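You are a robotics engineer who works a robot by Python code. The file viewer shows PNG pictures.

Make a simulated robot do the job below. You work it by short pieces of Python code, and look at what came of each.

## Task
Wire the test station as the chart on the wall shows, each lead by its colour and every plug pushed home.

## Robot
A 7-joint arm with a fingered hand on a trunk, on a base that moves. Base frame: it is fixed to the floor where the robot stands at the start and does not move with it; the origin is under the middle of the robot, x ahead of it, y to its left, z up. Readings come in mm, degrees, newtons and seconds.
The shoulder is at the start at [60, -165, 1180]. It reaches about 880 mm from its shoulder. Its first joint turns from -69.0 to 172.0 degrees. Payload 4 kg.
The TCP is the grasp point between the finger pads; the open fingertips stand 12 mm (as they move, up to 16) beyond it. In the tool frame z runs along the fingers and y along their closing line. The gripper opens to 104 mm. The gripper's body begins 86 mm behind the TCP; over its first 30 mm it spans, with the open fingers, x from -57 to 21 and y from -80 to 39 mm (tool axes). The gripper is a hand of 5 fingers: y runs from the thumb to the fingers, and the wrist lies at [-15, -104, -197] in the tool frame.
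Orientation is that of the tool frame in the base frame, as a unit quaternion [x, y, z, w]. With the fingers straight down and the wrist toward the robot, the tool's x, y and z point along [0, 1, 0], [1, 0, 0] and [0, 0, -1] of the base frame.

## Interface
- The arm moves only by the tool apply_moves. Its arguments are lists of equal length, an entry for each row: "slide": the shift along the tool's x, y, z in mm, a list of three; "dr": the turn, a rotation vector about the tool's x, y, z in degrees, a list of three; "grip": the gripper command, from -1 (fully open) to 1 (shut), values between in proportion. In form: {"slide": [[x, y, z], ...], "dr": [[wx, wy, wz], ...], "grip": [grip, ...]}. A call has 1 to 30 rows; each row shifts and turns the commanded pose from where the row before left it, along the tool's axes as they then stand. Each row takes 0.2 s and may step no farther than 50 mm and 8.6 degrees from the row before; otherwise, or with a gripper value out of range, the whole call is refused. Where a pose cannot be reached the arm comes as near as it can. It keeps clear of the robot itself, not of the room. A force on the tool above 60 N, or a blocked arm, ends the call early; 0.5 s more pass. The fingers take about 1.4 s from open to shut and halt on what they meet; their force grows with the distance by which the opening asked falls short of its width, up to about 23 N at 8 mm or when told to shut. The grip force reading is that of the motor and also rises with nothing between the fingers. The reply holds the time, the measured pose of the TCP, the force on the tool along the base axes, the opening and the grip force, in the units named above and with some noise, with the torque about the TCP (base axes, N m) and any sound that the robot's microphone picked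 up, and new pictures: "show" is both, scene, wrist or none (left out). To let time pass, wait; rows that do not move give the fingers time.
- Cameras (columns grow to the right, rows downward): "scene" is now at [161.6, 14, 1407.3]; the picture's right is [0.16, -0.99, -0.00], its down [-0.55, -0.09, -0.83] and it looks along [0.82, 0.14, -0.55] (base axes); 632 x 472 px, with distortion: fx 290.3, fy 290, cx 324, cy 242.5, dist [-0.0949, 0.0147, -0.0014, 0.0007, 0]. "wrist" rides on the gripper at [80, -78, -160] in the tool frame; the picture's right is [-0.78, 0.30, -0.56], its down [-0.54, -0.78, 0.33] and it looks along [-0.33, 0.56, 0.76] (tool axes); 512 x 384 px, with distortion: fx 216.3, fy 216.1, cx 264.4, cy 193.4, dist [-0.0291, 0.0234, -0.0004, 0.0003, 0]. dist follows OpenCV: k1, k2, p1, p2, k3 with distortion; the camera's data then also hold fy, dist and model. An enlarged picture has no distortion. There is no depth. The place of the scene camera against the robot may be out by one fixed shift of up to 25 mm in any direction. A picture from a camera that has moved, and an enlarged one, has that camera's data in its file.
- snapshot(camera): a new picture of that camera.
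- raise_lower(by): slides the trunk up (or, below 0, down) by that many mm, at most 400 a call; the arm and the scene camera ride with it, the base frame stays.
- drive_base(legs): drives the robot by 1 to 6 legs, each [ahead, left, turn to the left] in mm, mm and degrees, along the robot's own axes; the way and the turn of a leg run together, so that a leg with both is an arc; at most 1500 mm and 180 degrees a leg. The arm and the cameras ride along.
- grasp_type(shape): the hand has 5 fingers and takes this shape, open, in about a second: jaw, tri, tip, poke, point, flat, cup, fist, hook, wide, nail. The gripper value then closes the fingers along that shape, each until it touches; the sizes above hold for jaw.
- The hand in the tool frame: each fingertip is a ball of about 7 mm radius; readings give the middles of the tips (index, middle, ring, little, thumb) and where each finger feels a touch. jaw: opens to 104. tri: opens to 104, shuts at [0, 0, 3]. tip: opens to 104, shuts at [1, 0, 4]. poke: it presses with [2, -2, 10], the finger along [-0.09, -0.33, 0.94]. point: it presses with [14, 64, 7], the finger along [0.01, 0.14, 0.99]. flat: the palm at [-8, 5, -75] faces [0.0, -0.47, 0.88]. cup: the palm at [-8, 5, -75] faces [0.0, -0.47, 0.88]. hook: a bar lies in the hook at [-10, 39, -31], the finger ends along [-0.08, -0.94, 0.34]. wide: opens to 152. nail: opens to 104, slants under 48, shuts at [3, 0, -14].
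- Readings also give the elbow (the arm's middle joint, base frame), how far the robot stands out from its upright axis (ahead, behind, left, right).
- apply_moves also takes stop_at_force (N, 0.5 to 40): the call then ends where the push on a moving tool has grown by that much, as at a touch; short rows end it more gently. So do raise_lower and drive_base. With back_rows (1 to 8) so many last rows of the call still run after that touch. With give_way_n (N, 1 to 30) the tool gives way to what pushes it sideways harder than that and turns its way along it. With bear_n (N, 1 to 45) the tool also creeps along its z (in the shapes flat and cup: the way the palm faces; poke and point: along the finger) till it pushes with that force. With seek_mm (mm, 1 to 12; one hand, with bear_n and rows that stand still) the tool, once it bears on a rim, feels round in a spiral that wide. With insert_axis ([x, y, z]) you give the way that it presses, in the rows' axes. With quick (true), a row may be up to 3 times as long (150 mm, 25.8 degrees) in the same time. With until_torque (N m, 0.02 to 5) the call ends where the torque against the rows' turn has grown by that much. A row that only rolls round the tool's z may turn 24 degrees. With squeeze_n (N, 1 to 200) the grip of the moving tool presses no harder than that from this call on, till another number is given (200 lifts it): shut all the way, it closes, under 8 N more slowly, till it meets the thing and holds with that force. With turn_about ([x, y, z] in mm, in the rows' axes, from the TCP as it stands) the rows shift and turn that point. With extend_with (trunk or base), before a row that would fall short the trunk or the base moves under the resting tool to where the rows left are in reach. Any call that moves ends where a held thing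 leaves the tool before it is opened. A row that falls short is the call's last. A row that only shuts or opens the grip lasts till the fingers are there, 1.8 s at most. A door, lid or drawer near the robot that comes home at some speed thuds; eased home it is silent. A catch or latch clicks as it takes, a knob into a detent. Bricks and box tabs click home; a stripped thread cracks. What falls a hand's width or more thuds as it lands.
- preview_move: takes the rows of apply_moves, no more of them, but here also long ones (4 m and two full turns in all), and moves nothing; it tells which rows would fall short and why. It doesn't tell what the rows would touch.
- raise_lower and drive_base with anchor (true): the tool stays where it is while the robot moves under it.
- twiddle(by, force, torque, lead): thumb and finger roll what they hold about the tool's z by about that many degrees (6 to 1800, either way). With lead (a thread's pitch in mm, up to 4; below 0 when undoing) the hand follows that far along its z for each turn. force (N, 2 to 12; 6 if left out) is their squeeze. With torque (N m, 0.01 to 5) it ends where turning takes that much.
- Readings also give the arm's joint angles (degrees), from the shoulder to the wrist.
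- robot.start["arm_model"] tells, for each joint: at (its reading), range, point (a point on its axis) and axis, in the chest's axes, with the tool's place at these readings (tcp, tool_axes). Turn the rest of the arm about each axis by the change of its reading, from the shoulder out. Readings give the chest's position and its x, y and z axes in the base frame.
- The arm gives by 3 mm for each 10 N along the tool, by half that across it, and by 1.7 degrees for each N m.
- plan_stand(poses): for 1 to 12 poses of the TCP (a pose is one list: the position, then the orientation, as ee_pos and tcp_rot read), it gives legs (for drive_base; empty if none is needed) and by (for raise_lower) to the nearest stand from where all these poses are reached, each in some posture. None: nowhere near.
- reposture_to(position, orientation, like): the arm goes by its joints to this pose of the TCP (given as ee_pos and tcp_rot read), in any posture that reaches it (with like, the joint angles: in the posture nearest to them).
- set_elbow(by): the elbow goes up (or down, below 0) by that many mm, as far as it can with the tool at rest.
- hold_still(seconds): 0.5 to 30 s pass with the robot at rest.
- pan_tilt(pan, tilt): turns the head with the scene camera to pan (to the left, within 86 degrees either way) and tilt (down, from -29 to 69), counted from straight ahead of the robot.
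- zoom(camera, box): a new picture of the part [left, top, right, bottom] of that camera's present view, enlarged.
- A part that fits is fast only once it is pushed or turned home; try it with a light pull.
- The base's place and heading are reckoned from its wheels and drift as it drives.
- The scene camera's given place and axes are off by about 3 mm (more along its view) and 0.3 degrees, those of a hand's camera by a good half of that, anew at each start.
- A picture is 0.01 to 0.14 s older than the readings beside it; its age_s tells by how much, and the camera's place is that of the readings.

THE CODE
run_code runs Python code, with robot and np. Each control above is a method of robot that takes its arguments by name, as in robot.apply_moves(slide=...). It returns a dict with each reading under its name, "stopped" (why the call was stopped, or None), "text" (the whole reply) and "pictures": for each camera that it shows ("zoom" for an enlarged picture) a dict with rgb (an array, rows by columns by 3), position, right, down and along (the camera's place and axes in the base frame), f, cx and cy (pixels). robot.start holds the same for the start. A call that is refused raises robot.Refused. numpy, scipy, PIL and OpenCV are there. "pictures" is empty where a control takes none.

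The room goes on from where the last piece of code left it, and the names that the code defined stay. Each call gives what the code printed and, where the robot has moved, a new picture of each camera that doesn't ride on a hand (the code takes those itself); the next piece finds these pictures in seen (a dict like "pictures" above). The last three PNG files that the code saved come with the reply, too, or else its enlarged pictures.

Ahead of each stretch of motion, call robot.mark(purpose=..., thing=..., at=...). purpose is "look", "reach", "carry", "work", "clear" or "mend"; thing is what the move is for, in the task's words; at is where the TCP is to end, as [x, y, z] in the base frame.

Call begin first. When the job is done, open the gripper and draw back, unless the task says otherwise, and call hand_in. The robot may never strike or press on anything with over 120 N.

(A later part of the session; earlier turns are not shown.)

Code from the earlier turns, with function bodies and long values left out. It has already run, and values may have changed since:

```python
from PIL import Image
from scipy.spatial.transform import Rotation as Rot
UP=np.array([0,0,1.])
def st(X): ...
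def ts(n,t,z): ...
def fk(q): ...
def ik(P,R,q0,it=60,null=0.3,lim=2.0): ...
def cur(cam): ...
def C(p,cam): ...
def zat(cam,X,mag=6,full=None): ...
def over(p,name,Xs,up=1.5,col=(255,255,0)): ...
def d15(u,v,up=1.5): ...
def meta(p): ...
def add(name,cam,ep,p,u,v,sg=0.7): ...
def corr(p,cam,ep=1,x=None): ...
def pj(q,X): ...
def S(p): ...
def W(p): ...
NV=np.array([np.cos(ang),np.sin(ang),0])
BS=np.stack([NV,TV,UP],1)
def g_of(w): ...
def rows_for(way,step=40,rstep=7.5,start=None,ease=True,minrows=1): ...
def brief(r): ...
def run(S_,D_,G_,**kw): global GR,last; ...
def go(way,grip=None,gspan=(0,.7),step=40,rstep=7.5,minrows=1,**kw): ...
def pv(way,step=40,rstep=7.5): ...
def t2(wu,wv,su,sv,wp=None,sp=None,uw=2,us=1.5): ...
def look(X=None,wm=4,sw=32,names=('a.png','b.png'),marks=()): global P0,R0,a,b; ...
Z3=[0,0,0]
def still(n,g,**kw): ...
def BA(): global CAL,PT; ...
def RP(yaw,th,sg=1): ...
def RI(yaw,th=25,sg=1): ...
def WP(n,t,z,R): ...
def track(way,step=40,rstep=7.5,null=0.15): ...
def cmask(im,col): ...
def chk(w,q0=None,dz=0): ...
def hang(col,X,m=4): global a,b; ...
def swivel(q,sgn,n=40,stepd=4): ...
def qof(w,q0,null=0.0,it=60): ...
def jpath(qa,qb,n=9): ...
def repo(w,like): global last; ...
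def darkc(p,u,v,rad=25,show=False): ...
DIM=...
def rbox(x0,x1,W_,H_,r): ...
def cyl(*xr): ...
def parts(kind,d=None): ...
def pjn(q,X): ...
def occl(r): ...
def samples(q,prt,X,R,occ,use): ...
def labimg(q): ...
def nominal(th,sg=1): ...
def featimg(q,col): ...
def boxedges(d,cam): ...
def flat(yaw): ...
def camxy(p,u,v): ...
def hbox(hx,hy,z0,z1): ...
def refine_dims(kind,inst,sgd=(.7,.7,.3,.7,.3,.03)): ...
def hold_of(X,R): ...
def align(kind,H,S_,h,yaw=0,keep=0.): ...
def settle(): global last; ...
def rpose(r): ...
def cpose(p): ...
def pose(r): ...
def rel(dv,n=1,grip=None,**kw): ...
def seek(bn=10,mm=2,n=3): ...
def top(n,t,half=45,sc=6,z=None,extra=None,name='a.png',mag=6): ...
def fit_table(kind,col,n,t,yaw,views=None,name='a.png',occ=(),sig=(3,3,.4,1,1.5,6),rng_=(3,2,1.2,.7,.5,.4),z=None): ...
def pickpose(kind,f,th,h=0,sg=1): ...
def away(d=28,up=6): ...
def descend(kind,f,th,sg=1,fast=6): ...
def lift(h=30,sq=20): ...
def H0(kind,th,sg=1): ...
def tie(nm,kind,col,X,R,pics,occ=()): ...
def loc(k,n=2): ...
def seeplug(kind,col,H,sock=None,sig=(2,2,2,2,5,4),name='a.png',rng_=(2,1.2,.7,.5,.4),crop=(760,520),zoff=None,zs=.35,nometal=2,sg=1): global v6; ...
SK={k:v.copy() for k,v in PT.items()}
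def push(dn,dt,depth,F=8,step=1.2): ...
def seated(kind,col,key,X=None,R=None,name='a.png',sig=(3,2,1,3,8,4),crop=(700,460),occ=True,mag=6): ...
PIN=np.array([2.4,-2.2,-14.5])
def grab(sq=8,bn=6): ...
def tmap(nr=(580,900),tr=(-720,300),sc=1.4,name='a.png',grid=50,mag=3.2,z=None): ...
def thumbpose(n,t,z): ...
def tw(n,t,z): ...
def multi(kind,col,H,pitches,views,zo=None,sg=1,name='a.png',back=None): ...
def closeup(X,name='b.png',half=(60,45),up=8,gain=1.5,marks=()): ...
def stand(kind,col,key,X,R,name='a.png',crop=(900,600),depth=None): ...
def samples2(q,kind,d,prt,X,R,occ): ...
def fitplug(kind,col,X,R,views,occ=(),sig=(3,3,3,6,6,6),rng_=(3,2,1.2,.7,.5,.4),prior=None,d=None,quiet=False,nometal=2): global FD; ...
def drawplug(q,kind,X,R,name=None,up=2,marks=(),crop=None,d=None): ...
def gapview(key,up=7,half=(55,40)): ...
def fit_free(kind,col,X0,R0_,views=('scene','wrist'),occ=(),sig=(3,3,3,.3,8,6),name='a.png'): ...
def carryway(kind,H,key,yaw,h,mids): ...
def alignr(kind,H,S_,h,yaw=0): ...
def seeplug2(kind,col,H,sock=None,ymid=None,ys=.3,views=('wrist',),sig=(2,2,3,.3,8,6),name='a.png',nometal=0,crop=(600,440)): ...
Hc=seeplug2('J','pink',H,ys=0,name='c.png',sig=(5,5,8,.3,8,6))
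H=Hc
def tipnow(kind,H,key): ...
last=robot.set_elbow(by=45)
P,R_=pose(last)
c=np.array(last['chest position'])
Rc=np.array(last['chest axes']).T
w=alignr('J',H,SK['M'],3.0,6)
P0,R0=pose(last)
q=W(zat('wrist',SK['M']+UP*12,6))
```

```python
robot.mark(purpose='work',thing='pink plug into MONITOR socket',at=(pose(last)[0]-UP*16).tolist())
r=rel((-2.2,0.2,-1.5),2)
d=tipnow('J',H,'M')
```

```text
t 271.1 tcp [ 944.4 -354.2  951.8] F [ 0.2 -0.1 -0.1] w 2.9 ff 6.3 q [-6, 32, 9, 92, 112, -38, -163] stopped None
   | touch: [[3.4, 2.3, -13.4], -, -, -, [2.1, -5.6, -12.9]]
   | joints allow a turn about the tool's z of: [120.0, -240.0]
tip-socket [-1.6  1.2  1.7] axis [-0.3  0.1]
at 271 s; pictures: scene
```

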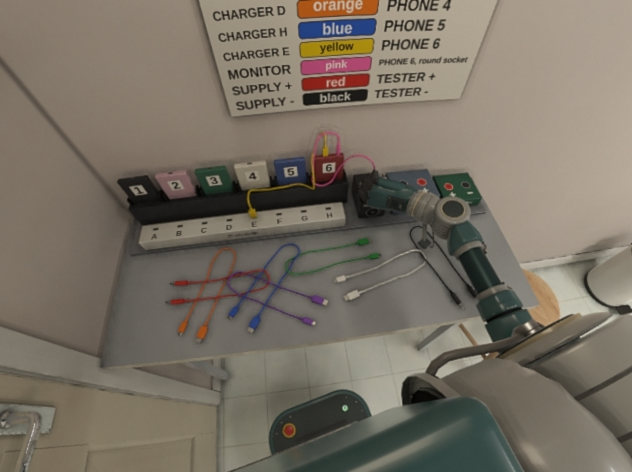

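```python
r=push(0,0,6,F=3,step=1.0)
d=tipnow('J',H,'M')
P0,R0=pose(last); q=W(zat('wrist',SK['M']+UP*12,6)); drawplug(q,'J',P0+R0@H[0],R0@H[1],'a.png',crop=(900,600),marks=[SK['M']]);
```

```text
t 272.6 tcp [ 945.1 -354.8  950.2] F [-1.  -0.6  1.1] w 2.9 ff 5.7 q [-6, 32, 9, 91, 112, -38, -164] stopped stopped in row 5: the force on the tool changed by as much as was asked; the commanded pose now lies on the row's line, as far along as the tool got
   | touch: [[3.0, 1.2, -12.9], -, -, -, [2.3, -6.0, -13.5]]
   | joints allow a turn about the tool's z of: [120.0, -240.0]
   | stopped in row 5: the force on the tool changed by as much as was asked; the commanded pose now lies on the row's line, as far along as the tool got
tip-socket [-0.9  0.7  0. ] axis [-0.3  0.2]
at 273 s; pictures: scene, a.png
```

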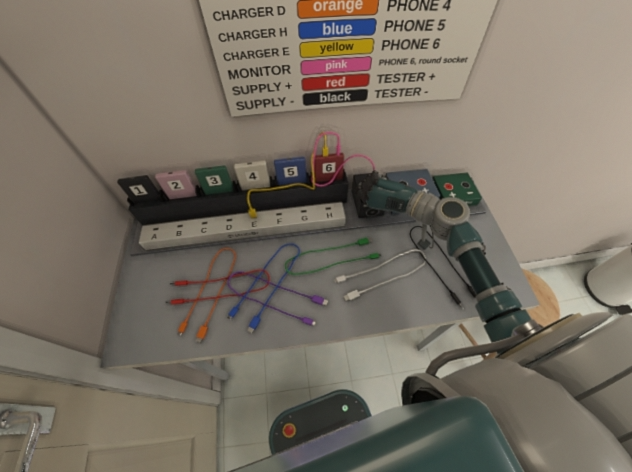

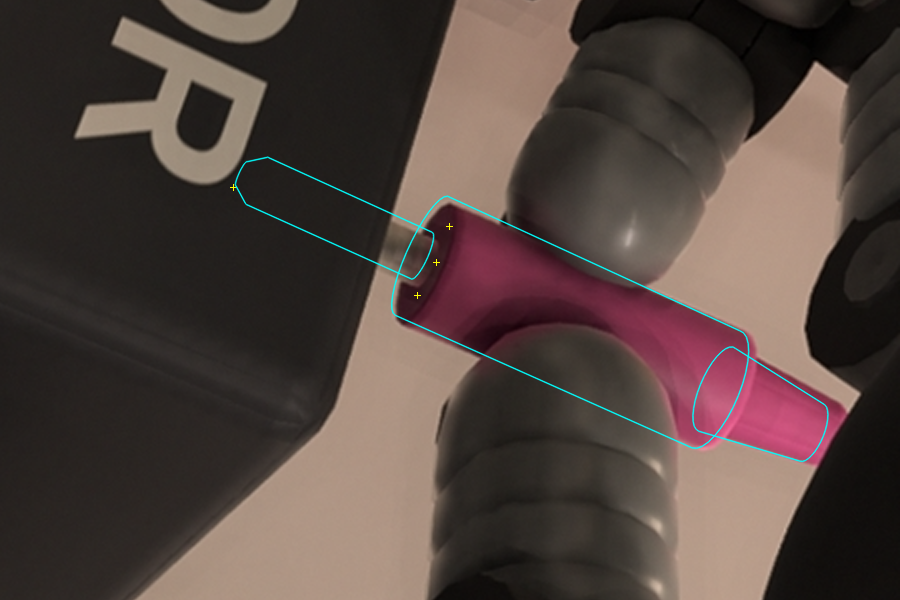

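```python
q=S(zat('scene',SK['M'],6)); over(q,'a.png',[SK['M']],up=2)
m=settle(); print(BS.T@np.array(m['ft_force']), m['text'][:400])
H2=seeplug2('J','pink',H,SK['M'],ys=0,sig=(2,1,.7,.3,8,6),name='b.png',nometal=99)
```

```text
[-0.1  0.1  1.5] clock: 273.1
ee_pos: [1006.6, -75.9, 950.3]
tcp_rot: [-0.13, 0.756, 0.139, 0.626]
ft_force: [-0.1, 0.1, 1.5]
mean force: [-0.2, -0.38, 1.42]
ft_torque: [0.02, 0.02, -0.04]
gripper_width: 2.9
finger_force: 6.1
shape: nail
fingertips: [[4.2, 7.2, -14.0], [-9.1, -2.0, -58.2], [-25.3, -4.8, -64.9], [-37.0, -5.7, -70.4], [2.0, -11.3, -14.1]]
touch: [[3.2, 2.5, -13.8], -, -, -, [2.2, -5.6, -12.8]]
joint
fit d [-0.5 -0.5 -0.1 -0.   1.6 -2.4] n 46 med 0.09 px
in tool [12.6 -4.2 -9.2] at pinch [  2.7  -3.4 -10.6] axis [56.5 -4.8  8.3] tip in tool [26.3 -5.4 -7.2] | tip [ 933.7 -360.   925.4] axis n,t deg [-1.7 -2.3] ('tip-socket', array([-1.4, -0.3,  0.6]))
at 273 s; pictures: scene, a.png, b.png
```

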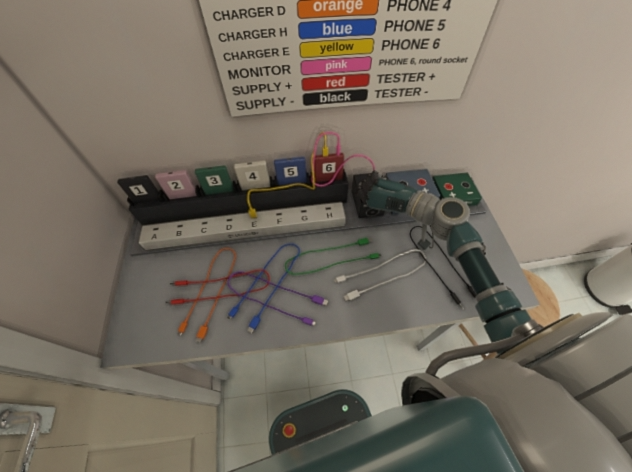

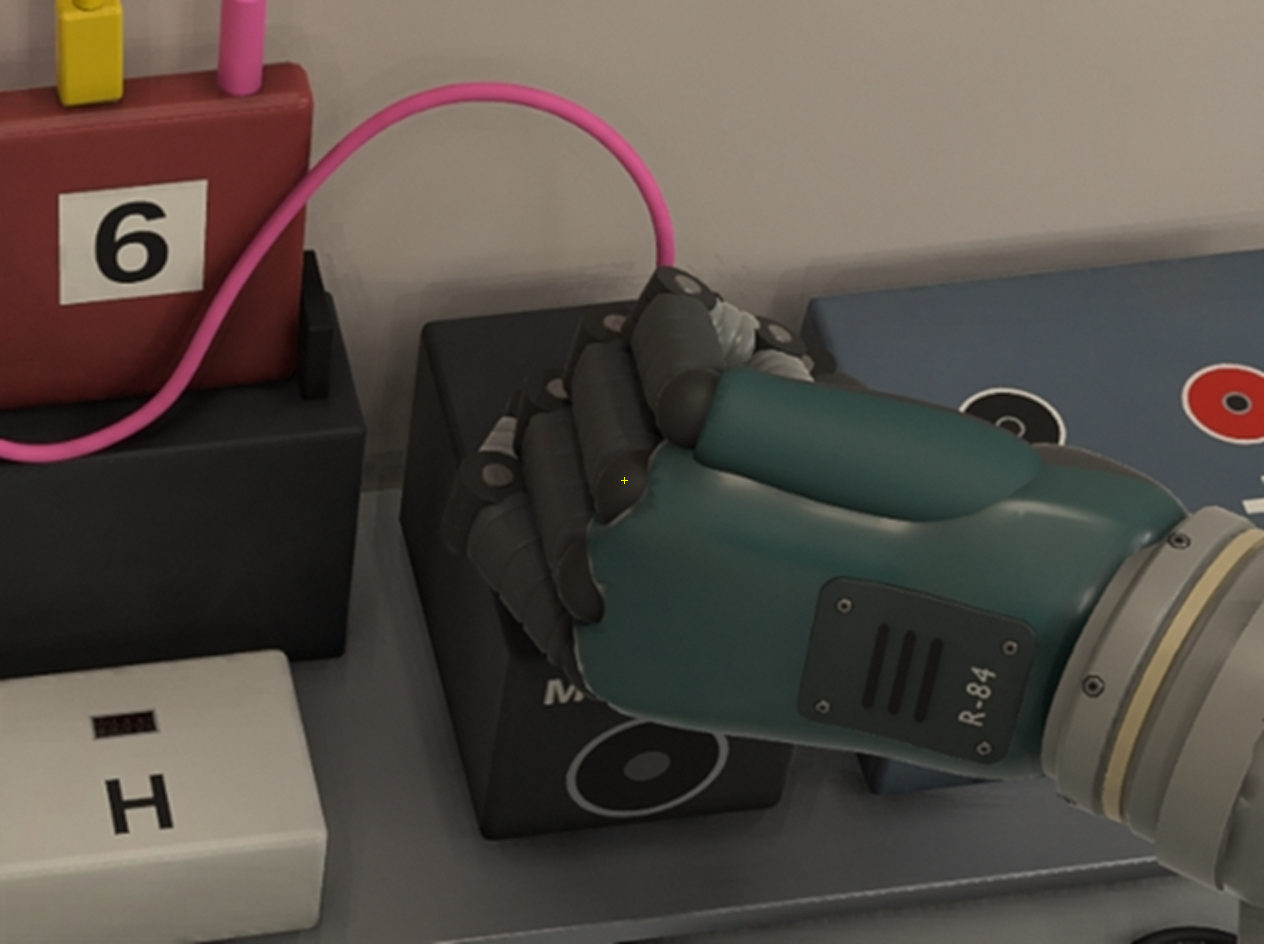

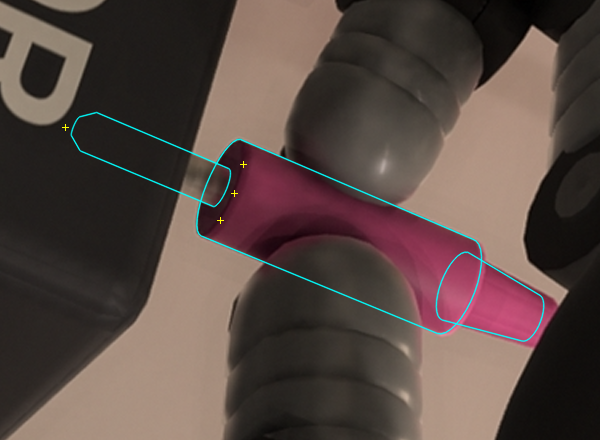

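```python
def feel(dn,dt,bn=1.5,step=.35,tail=2):
    R=rpose(last)[1]; n=max(int(np.ceil(np.hypot(dn,dt)/step)),1); d=R.T@(BS@np.array([dn,dt,0.]))/n
    return run([d]*n+[Z3]*tail,[Z3]*(n+tail),[1]*(n+tail),bear_n=bn,insert_axis=(R.T@-UP).tolist())
r=feel(1.7,0.3,2.0)
H2=seeplug2('J','pink',H2,SK['M'],ys=0,sig=(2,1,.7,.3,8,6),name='b.png',nometal=99)
```

```text
t 274.6 tcp [ 946.8 -354.3  949.9] F [ 0.3 -0.5  2.2] w 2.9 ff 6.1 q [-6, 32, 9, 91, 112, -39, -164] stopped None
   | mean force: [0.05, -0.44, 1.64]
   | touch: [[3.4, 2.0, -13.2], -, -, -, [2.0, -6.3, -13.0]]
   | joints allow a turn about the tool's z of: [120.0, -240.0]
fit d [-0.2  0.1 -0.1 -0.   2.6 -0.3] n 47 med 0.19 px
in tool [12.4 -4.1 -9.3] at pinch [  2.7  -3.2 -10.3] axis [56.8 -5.1  5.7] tip in tool [26.2 -5.3 -7.9] | tip [ 934.8 -359.7  925.3] axis n,t deg [-4.2 -3. ] ('tip-socket', array([-0.3,  0. ,  0.5]))
at 275 s; pictures: scene, b.png
```

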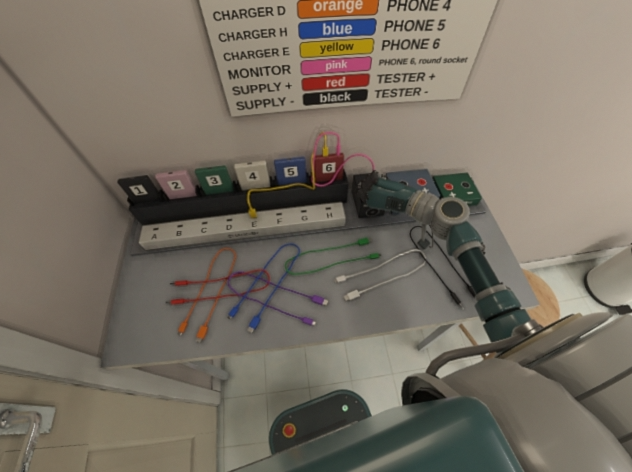

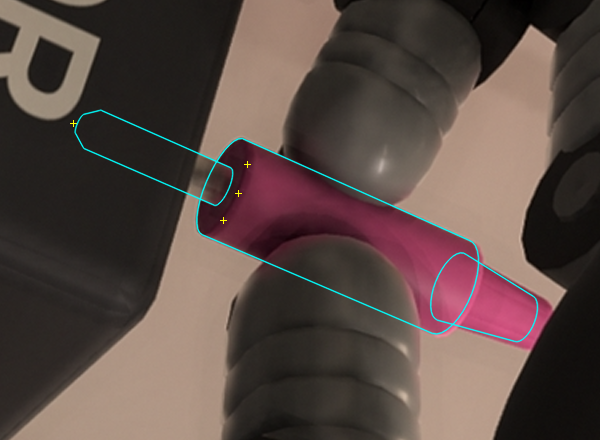

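```python
H3=seeplug2('J','pink',Hc,SK['M'],ys=0,sig=(2,.4,.3,.3,8,.5),name='b.png',nometal=99)
r=rel((0,0,3.0),1)
r=rel((1.0,0.9,0),1)
H3=seeplug2('J','pink',Hc,SK['M'],ys=0,sig=(2,.4,.3,.3,8,.5),name='b.png',nometal=99)
```

```text
fit d [-1.  -0.2 -0.  -0.   1.4 -1. ] n 45 med 0.36 px
in tool [12.1 -3.9 -9.2] at pinch [  2.7  -3.4 -10.6] axis [56.6 -3.4  8.5] tip in tool [25.9 -4.8 -7.1] | tip [ 935.6 -359.1  925.5] axis n,t deg [-1.6 -0.9] ('tip-socket', array([0.5, 0.6, 0.7]))
t 275.7 tcp [ 945.3 -353.7  953. ] F [ 0.3  0.3 -0.8] w 2.9 ff 5.6 q [-6, 32, 9, 91, 112, -38, -163] stopped None
   | touch: [[3.0, 2.3, -13.0], -, -, -, [2.3, -5.5, -13.6]]
   | joints allow a turn about the tool's z of: [120.0, -240.0]
t 276.4 tcp [ 947.1 -353.7  953.3] F [-0.  -1.5  0.2] w 2.9 ff 5.9 q [-6, 32, 9, 92, 111, -38, -163] stopped None
   | touch: [[3.0, 2.4, -13.3], -, -, -, [1.7, -6.1, -13.7]]
   | joints allow a turn about the tool's z of: [120.0, -240.0]
fit d [-0.2 -0.4  0.1  0.  -0.8 -0.7] n 46 med 0.29 px
in tool [12.9 -4.2 -9. ] at pinch [  2.3  -3.6 -11. ] axis [56.2 -3.2 10.7] tip in tool [26.5 -4.9 -6.4] | tip [ 936.6 -358.6  928.1] axis n,t deg [ 0.6 -0.6] ('tip-socket', array([1.5, 1.1, 3.3]))
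at 276 s; pictures: scene, b.png
```

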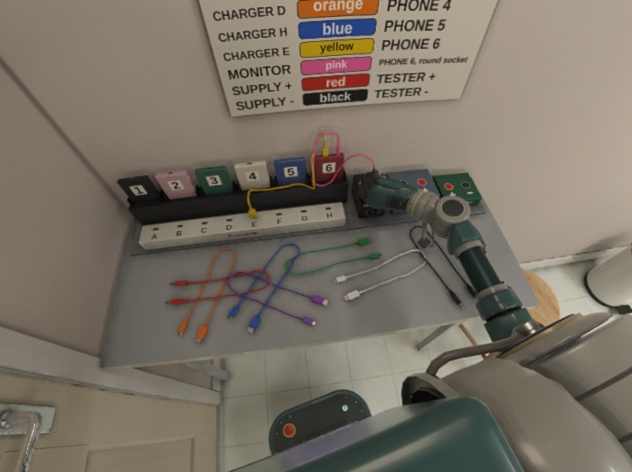

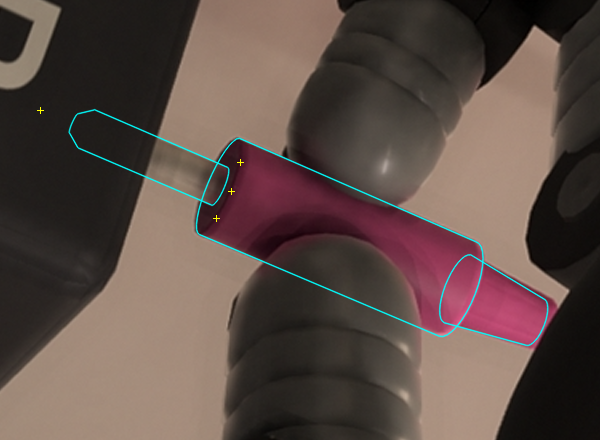

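```python
r=push(0,0.5,9,F=3.2,step=1.1)
H3=seeplug2('J','pink',H3,SK['M'],ys=0,sig=(2,.4,.3,.3,8,.5),name='b.png',nometal=99)
```

```text
t 278.4 tcp [ 946.1 -352.3  949.9] F [-0.8  0.1  1.6] w 3.3 ff 6.0 q [-5, 32, 9, 91, 111, -39, -163] stopped stopped in row 8: the force on the tool changed by as much as was asked; the commanded pose now lies on the row's line, as far along as the tool got
   | touch: [[4.2, 2.5, -13.0], -, -, -, [3.6, -5.8, -14.0]]
   | joints allow a turn about the tool's z of: [120.0, -240.0]
   | stopped in row 8: the force on the tool changed by as much as was asked; the commanded pose now lies on the row's line, as far along as the tool got
fit d [ 0.1  0.6 -0.2  0.   3.2  0.2] n 44 med 0.16 px
in tool [13.  -3.5 -9.1] at pinch [  3.9  -3.1 -10.3] axis [56.7 -2.9  7.5] tip in tool [26.8 -4.2 -7.3] | tip [ 934.5 -356.6  924.7] axis n,t deg [-2.7 -0.6] ('tip-socket', array([-0.6,  3.1, -0.1]))
at 278 s; pictures: scene, b.png
```

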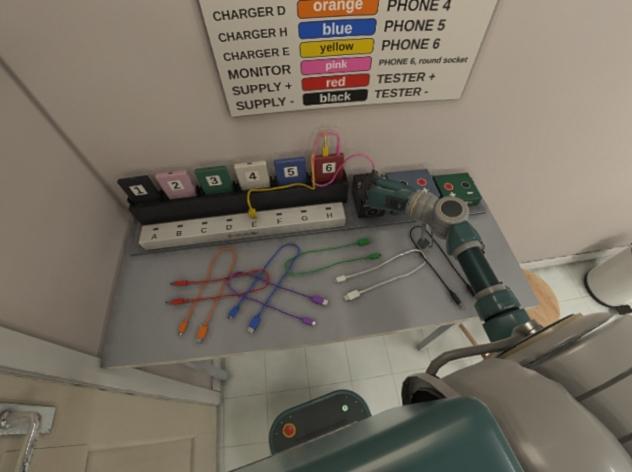

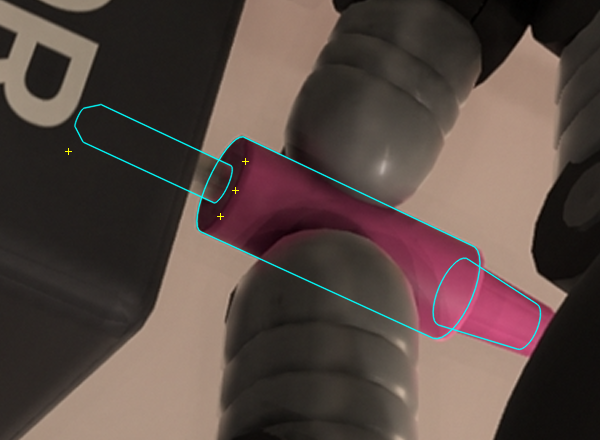

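```python
for i in range(8):
    p=cur('wrist'); P,R_=cpose(p); print(st(p['position']),st(P),np.round(np.degrees(Rot.from_matrix(R_@rpose(last)[1].T).as_rotvec()),2), pj(W(p),SK['M']))
print(st(rpose(last)[0]))
import glob,os
print(sorted(glob.glob('*.png'),key=os.path.getmtime)[-25:])
q=W(zat('wrist',SK['M'],2.5)); over(q,'a.png',[SK['M']],up=2);
```

```text
[ 782.4 -444.1  896.4] [ 946.1 -352.3  949.9] [-0.2  0.  -0. ] [238.8 222.1]
[ 782.4 -444.1  896.4] [ 946.1 -352.3  949.9] [-0.2  0.  -0. ] [238.8 222.1]
[ 782.4 -444.1  896.4] [ 946.1 -352.3  949.9] [-0.2  0.  -0. ] [238.8 222.1]
[ 782.4 -444.1  896.4] [ 946.1 -352.3  949.9] [-0.2  0.  -0. ] [238.8 222.1]
[ 782.4 -444.1  896.4] [ 946.1 -352.3  949.9] [-0.2  0.  -0. ] [238.8 222.1]
[ 782.4 -444.1  896.4] [ 946.1 -352.3  949.9] [-0.2  0.  -0. ] [238.8 222.1]
[ 782.4 -444.1  896.4] [ 946.1 -352.3  949.9] [-0.2  0.  -0. ] [238.8 222.1]
[ 782.4 -444.1  896.4] [ 946.1 -352.3  949.9] [-0.2  0.  -0. ] [238.8 222.1]
[ 948.6 -354.   951.3]
['c.png', 'a.png', 'b.png']
at 278 s; pictures: a.png
```

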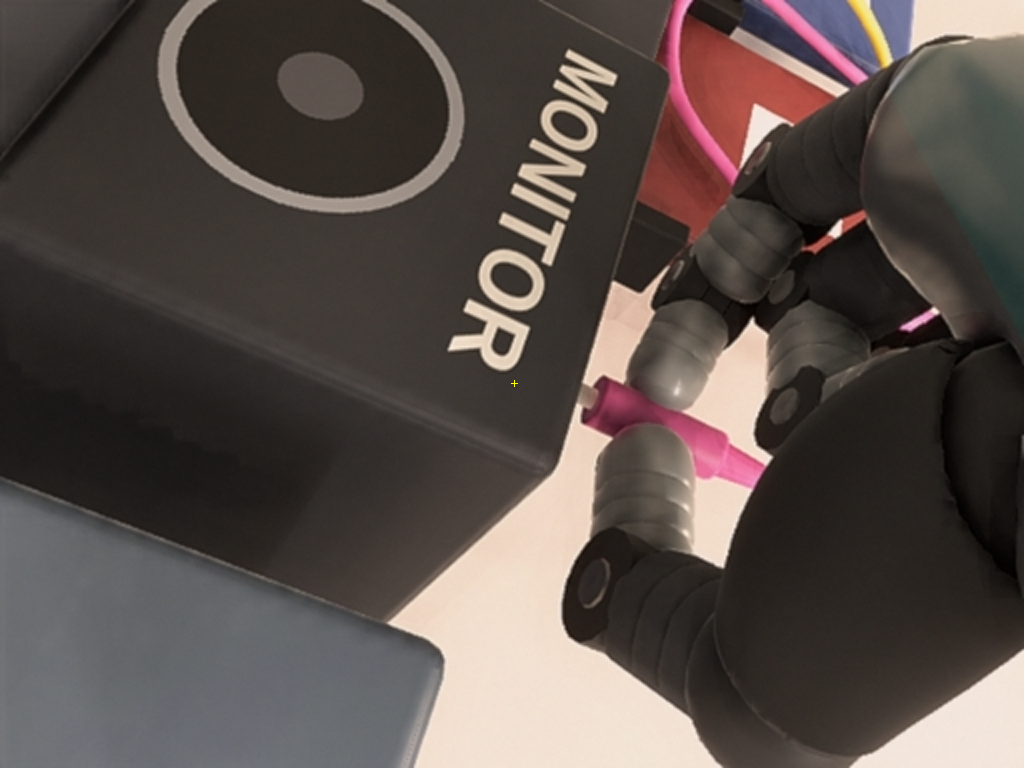

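```python
ims=[]
for i in range(3):
    m=settle(); p=cur('wrist'); P,R_=cpose(p); print('cam',st(P),'ee',st(rpose(m)[0]),'F',BS.T@np.array(m['ft_force']),m['joint angles'],p.get('age_s'))
    z=robot.zoom(camera='wrist',box=[215,190,300.33,254])['pictures']['zoom']; ims.append(over(W(z),None,[SK['M']],up=1))
Image.fromarray(np.hstack(ims)).save('a.png')
print(st(W(z)['position']),st(z['position']))
```

```text
cam [ 945.6 -353.2  950. ] ee [ 945.7 -354.5  949.7] F [-0.2 -0.3  2.6] [-5.5, 31.6, 9.0, 91.1, 111.4, -38.7, -163.4] 0.085
cam [ 945.8 -353.2  949.9] ee [ 945.9 -354.4  949.6] F [1.  0.8 2.1] [-5.5, 31.6, 9.0, 91.0, 111.3, -38.7, -163.4] 0.097
cam [ 945.7 -353.2  949.7] ee [ 945.9 -354.4  949.3] F [-0.9  1.1  1. ] [-5.5, 31.6, 9.0, 91.0, 111.4, -38.7, -163.4] 0.076
[ 784.1 -447.7  894.9] [ 782.2 -445.1  895.9]
at 280 s; pictures: scene, a.png
```

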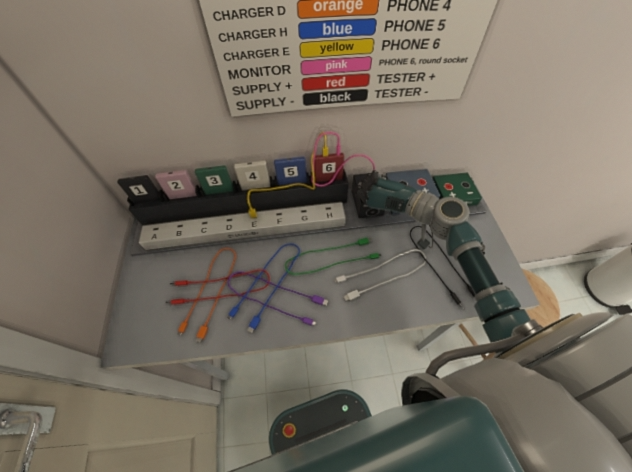

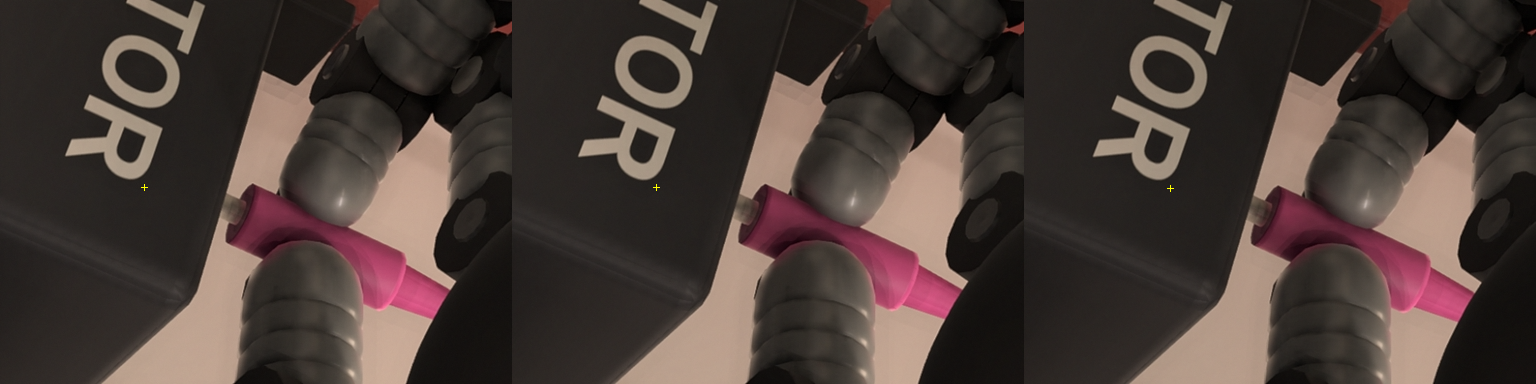

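```python
r=push(0,0,6,F=4,step=1.0); settle()
H3=seeplug2('J','pink',H3,SK['M'],ys=0,sig=(3,.4,.3,.3,8,.5),name='b.png',nometal=99); print(st(pose(last)[0]),BS.T@np.array(last['ft_force']))
```

```text
t 281.5 tcp [ 946.6 -354.   945.7] F [-0.7  0.4  5.3] w 3.1 ff 5.7 q [-5, 31, 9, 90, 112, -39, -164] stopped None
   | touch: [[1.9, 2.2, -9.7], -, -, -, [1.2, -5.7, -11.7]]
   | joints allow a turn about the tool's z of: [120.0, -240.0]
fit d [-0.7  0.  -0.   0.   8.1  0.1] n 17 med 0.41 px
in tool [12.3 -3.5 -9.2] at pinch [ 1.7 -2.9 -9.1] axis [57.2 -2.8 -0.6] tip in tool [26.2 -4.2 -9.3] | tip [ 933.2 -358.4  921.4] axis n,t deg [-10.6  -1.3] ('tip-socket', array([-1.9,  1.3, -3.4]))
[ 946.6 -354.1  945.7] [-0.4 -0.7  4.6]
at 282 s; pictures: scene, b.png
```

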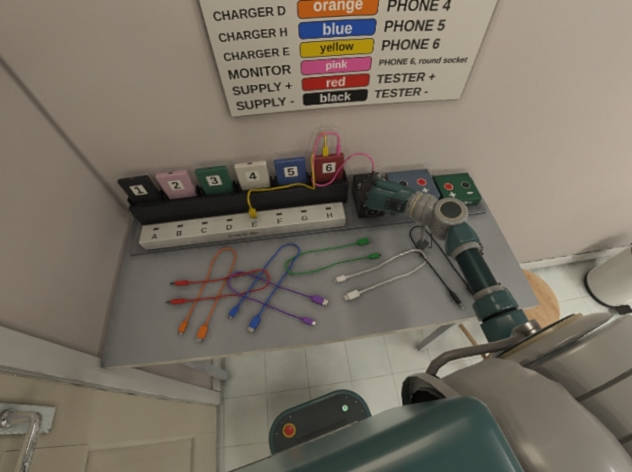

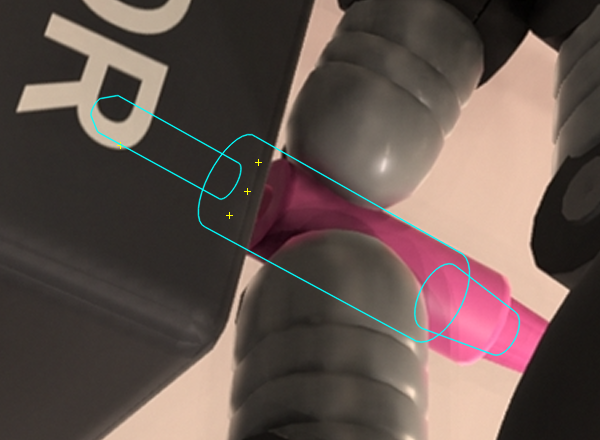

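```python
Ht=(H3[0]-H3[1][:,0]*4.6,H3[1])
H4=seeplug2('J','pink',Ht,SK['M'],ys=0,sig=(3,.8,.8,.3,8,2),name='b.png',nometal=99,crop=(800,600))
closeup(pose(last)[0]+pose(last)[1]@PIN,'a.png',half=(130,90),up=4,gain=1.6)
print(last['text'])
```

```text
fit d [ 0.4 -0.2  0.1  0.  -0.4 -0.6] n 8 med 0.28 px
in tool [ 8.1 -3.5 -9. ] at pinch [ 1.7 -3.1 -9. ] axis [57.2 -3.4 -0.2] tip in tool [22.  -4.3 -9.1] | tip [ 934.2 -358.7  925.5] axis n,t deg [-10.1  -1.8] ('tip-socket', array([-0.9,  1. ,  0.7]))
clock: 282.2
ee_pos: [1008.3, -73.7, 947.3]
tcp_rot: [-0.13, 0.755, 0.139, 0.627]
ft_force: [-0.2, -0.8, 4.6]
mean force: [-0.73, -0.09, 4.83]
ft_torque: [-0.02, 0.04, 0.02]
gripper_width: 3.1
finger_force: 6.5
shape: nail
fingertips: [[3.8, 7.2, -13.0], [-8.8, -2.6, -59.1], [-25.3, -4.6, -66.0], [-37.0, -5.5, -70.9], [2.2, -10.8, -15.4]]
touch: [[1.8, 1.4, -10.4], -, -, -, [1.6, -4.9, -11.3]]
joint angles: [-5.1, 31.0, 9.0, 90.1, 111.5, -39.1, -164.4]
elbow: [566.7, -349.4, 1008.2]
trunk travel left (down, up): [-797.0, 113.0]
robot x, y, heading: [354.0, -72.6, 28.4]
stands out: [571.0, 240.0, 240.0, 455.0]
chest position: [358.2, -72.1, 1302.2]
chest axes: [[0.8796, 0.4757, -0.0006], [-0.4757, 0.8796, 0.0028], [0.0019, -0.0022, 1.0]]
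head pan, tilt: [-20.1, 58.0]
at 282 s; pictures: b.png, a.png
```

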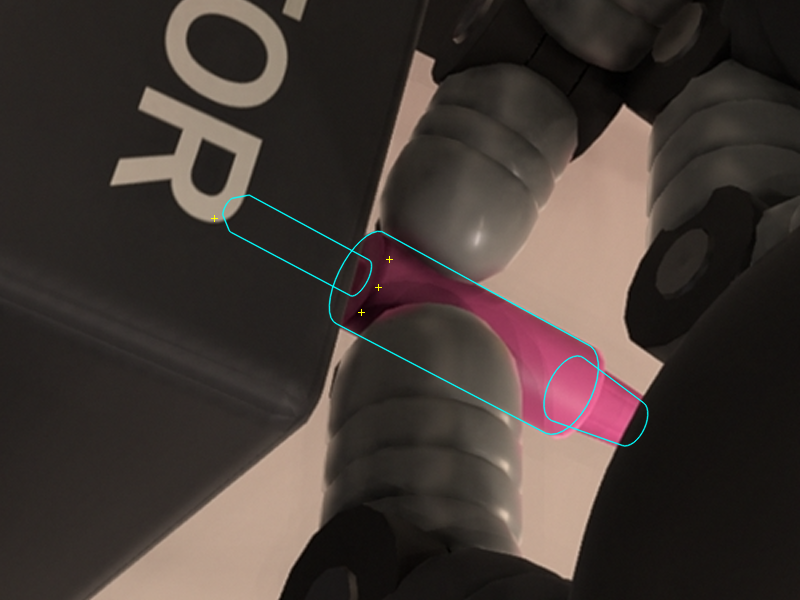

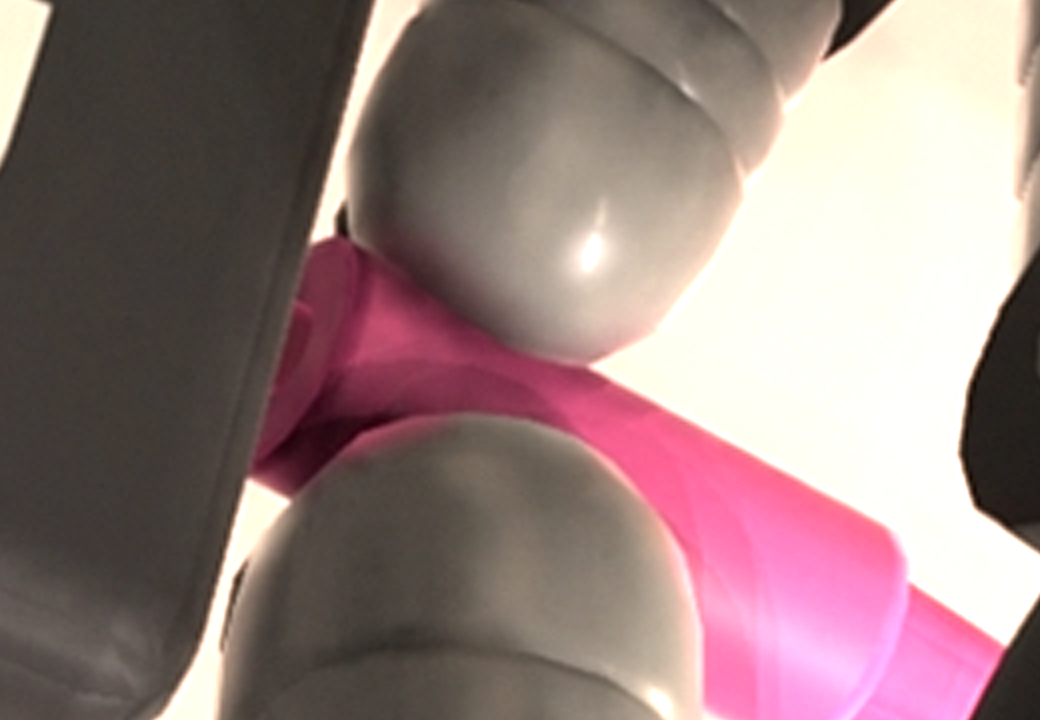

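```python
P,Rh=pose(last)
robot.mark(purpose='mend',thing='re-aim pink plug at MONITOR socket',at=(P+UP*6).tolist())
r=rel((-0.8,0,1.6),1)
r=rel((-3.6,-0.4,0.2),3)
settle()
H4=seeplug2('J','pink',(H4[0],H4[1]),SK['M'],ys=0,sig=(2,.8,.8,.3,10,1),name='b.png',nometal=99,crop=(800,600)); print(last['touch'],BS.T@np.array(last['ft_force']))
```

```text
t 282.6 tcp [ 946.1 -353.7  945.7] F [-0.9  0.4  3.8] w 3.1 ff 5.9 q [-5, 31, 9, 90, 111, -39, -164] stopped None
   | touch: [[2.0, 2.1, -9.3], -, -, -, [2.1, -6.0, -11.1]]
   | joints allow a turn about the tool's z of: [120.0, -240.0]
t 283.5 tcp [ 941.7 -351.6  945.1] F [-0.2 -0.4  1.2] w 3.0 ff 6.3 q [-6, 31, 9, 91, 111, -39, -164] stopped None
   | touch: [[1.1, 2.8, -9.3], -, -, -, [1.8, -6.0, -9.8]]
   | joints allow a turn about the tool's z of: [120.0, -240.0]
fit d [-0.4  0.  -0.1 -0.   0.  -0.1] n 8 med 0.15 px
in tool [ 7.7 -3.4 -9.1] at pinch [ 2.4 -3.1 -9.1] axis [57.2 -3.4 -0.2] tip in tool [21.6 -4.2 -9.1] | tip [ 929.3 -356.   925.5] axis n,t deg [-10.3  -2. ] ('tip-socket', array([-5.8,  3.7,  0.7]))
[[2.0, 1.7, -9.5], None, None, None, [2.7, -5.8, -9.6]] [-0.3 -1.4  0.5]
at 284 s; pictures: scene, b.png
```

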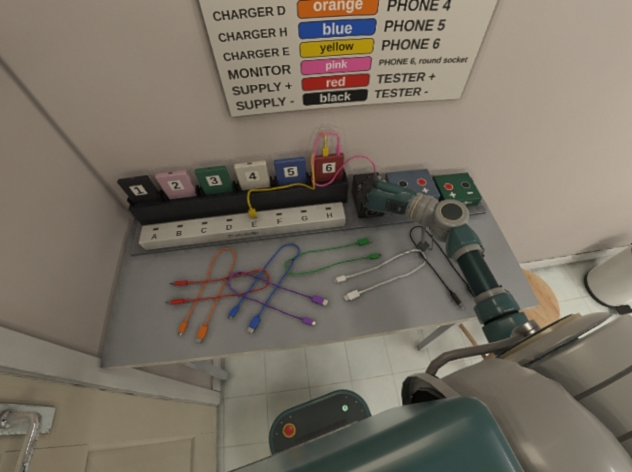

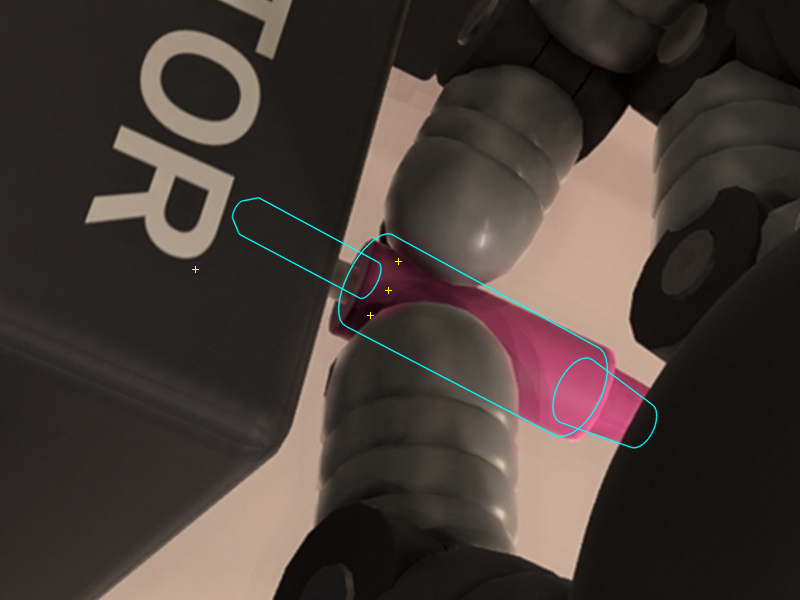

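```python
_occl=occl
def occl(r,k=0.85):
    return [(c,rad*k) for c,rad in _occl(r)]
Ht=(H4[0]+[0.5,0,1.5],H4[1]@Rot.from_euler('y',-7,degrees=True).as_matrix())
H5=seeplug2('J','pink',Ht,SK['M'],ys=0,sig=(2,.4,2,.3,10,1),name='b.png',nometal=99,crop=(800,600))
closeup(pose(last)[0]+pose(last)[1]@PIN,'a.png',half=(130,90),up=4,gain=1.6); print(last['fingertips'])
```

```text
fit d [-1.7 -0.2  0.9 -0.  -2.   0.4] n 33 med 0.33 px
in tool [ 6.4 -3.5 -6.9] at pinch [ 2.3 -3.3 -7.5] axis [56.5 -3.1  8.8] tip in tool [20.1 -4.3 -4.8] | tip [ 933.9 -355.7  926.1] axis n,t deg [-1.4 -0.7] ('tip-socket', array([-1.2,  4. ,  1.3]))
[[3.8, 7.2, -13.0], [-8.8, -2.6, -59.1], [-25.3, -4.6, -66.0], [-37.0, -5.5, -70.9], [2.5, -11.3, -15.5]]
at 284 s; pictures: b.png, a.png
```

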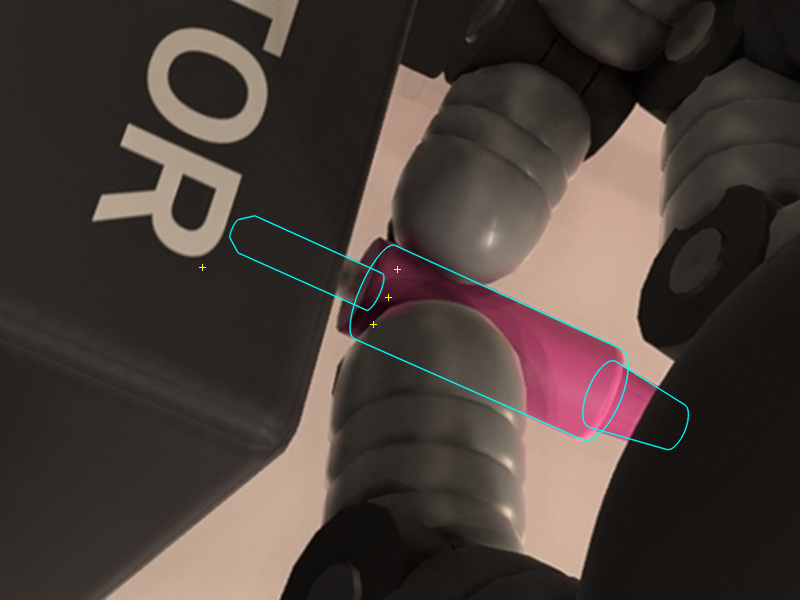

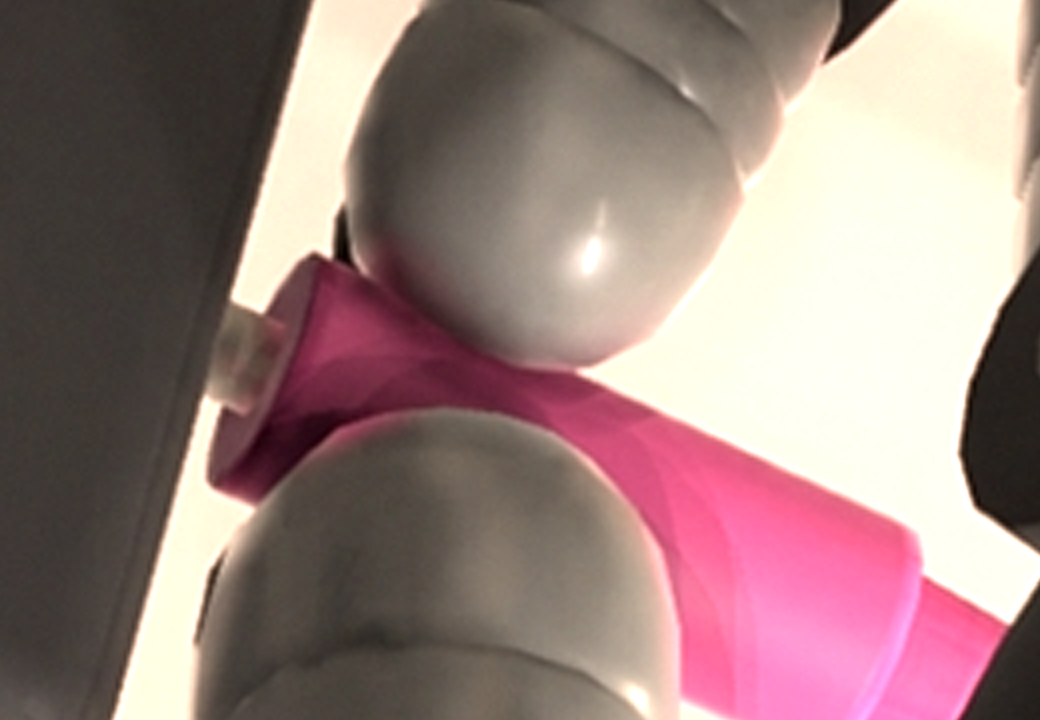

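```python
H=(H5[0]+H5[1][:,0]*1.2,H5[1])
def tiltpose(kind,H,S_,off,yaw,th):
    Rh=RI(yaw,th); tipT=H[0]+H[1][:,0]*DIM[kind]['l']; return (S_+BS@np.array(off,float)-Rh@tipT,Rh)
P,Rh=pose(last)
w=tiltpose('J',H,SK['M'],(0.5,0.3,4.5),6,31)
way=[(P+UP*4,Rh),w]; pv(way,step=8,rstep=5)
r=go(way,step=8,rstep=5); settle()
H=seeplug2('J','pink',H,SK['M'],ys=0,sig=(2,.4,2,.3,10,1),name='b.png',nometal=2,crop=(800,600))
closeup(SK['M']+UP*3,'a.png',half=(65,45),up=8,gain=1.3,marks=[SK['M']]); print(last['touch'],last['gripper_width'])
```

```text
6 rows: every row is in reach
fingertips at the last pose, as now bent (base frame): [[998.0, -74.0, 949.0], [971.0, -95.0, 984.0], [973.0, -96.0, 1001.0], [976.0, -97.0, 1014.0], [1004.0, -91.0, 951.0]]
t 285.7 tcp [ 950.3 -355.8  946. ] F [-0.3 -0.3 -0.3] w 2.8 ff 5.9 q [1, 50, -6, 94, 97, -35, -124] stopped None
   | touch: [[1.6, 2.2, -8.8], -, -, -, [1.4, -6.6, -9.7]]
   | joints allow a turn about the tool's z of: [130.0, -220.0]
   rows 6 err [ 0.3 -2.2  0.8] [-0.1 -0.3 -0.2]
fit d [ 0.4  0.1 -0.2  0.  -0.5  1.6] n 88 med 0.29 px
in tool [ 8.  -3.5 -6.9] at pinch [ 2.2 -3.4 -7.8] axis [56.5 -1.5  9.3] tip in tool [21.7 -3.9 -4.6] | tip [ 935.7 -361.   929.6] axis n,t deg [-20.6  -3.7] ('tip-socket', array([ 0.6, -1.3,  4.8]))
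[[1.8, 2.3, -9.5], None, None, None, [2.6, -6.2, -9.5]] 2.8
at 286 s; pictures: scene, b.png, a.png
```

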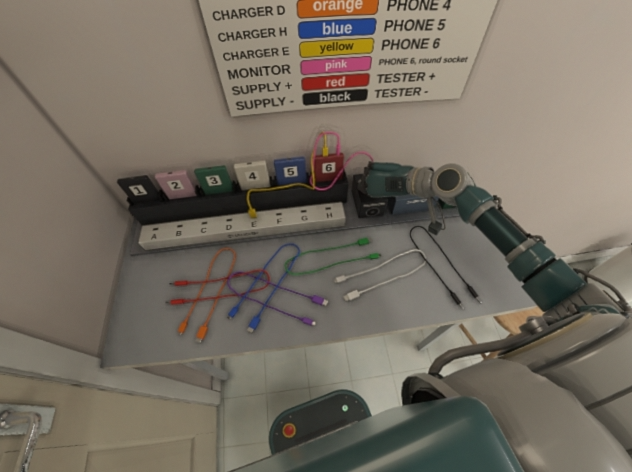

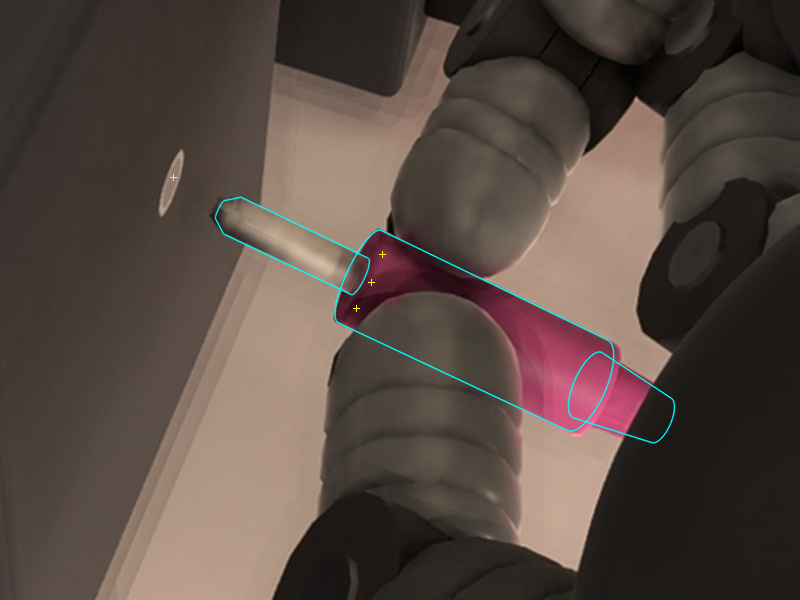

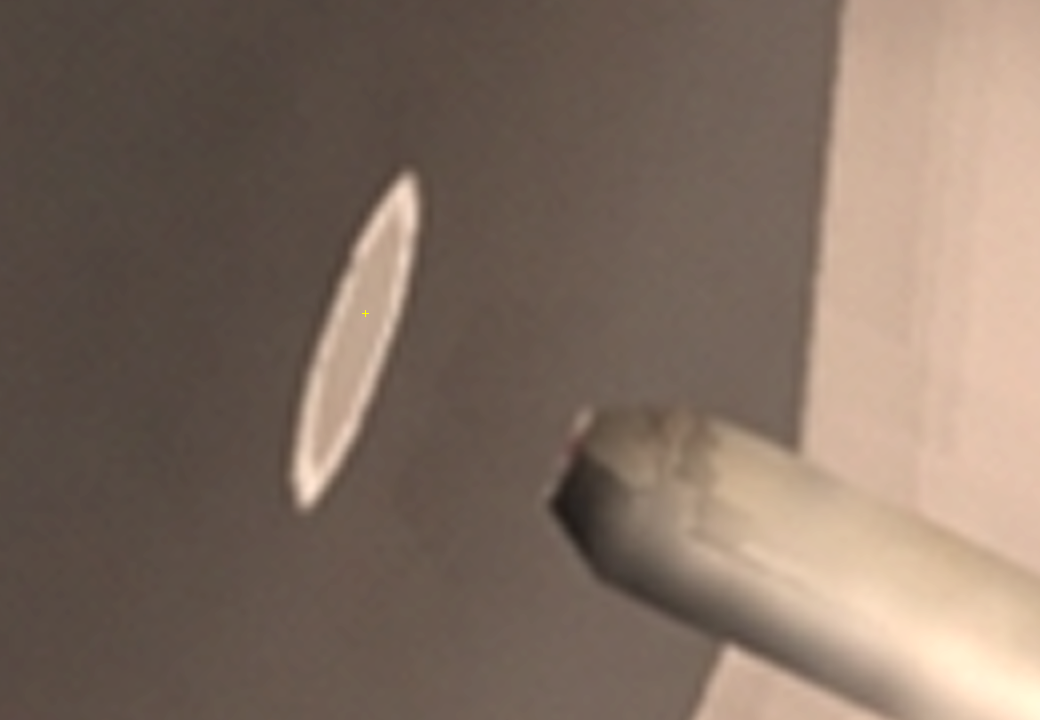

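```python
SK['M']=ts(934.3,-360.8,924.65)
robot.mark(purpose='work',thing='pink plug into MONITOR socket',at=(pose(last)[0]-UP*8).tolist())
d=tipnow('J',H,'M')
r=rel((0.3-d[0],0.1-d[1],-(d[2]-1.2)),2); settle()
d=tipnow('J',H,'M')
closeup(SK['M']+UP*3,'a.png',half=(65,45),up=8,gain=1.3,marks=[SK['M']]); print(last['touch'],last['gripper_width'],BS.T@np.array(last['ft_force']))
```

```text
tip-socket [ 1.4 -0.2  5. ] axis [-20.6  -3.7]
t 286.7 tcp [ 948.9 -354.8  943.6] F [-0.2 -0.3  0.1] w 2.3 ff 5.9 q [1, 50, -6, 94, 97, -35, -124] stopped None
   | touch: [[0.7, 1.2, -9.1], -, -, -, [2.0, -6.4, -11.3]]
   | joints allow a turn about the tool's z of: [130.0, -220.0]
tip-socket [-0.2  0.7  2.6] axis [-20.6  -3.6]
[[0.1, 3.0, -9.0], None, None, None, [1.8, -5.7, -10.8]] 2.3 [-0.2 -0.7  0. ]
at 287 s; pictures: scene, a.png
```

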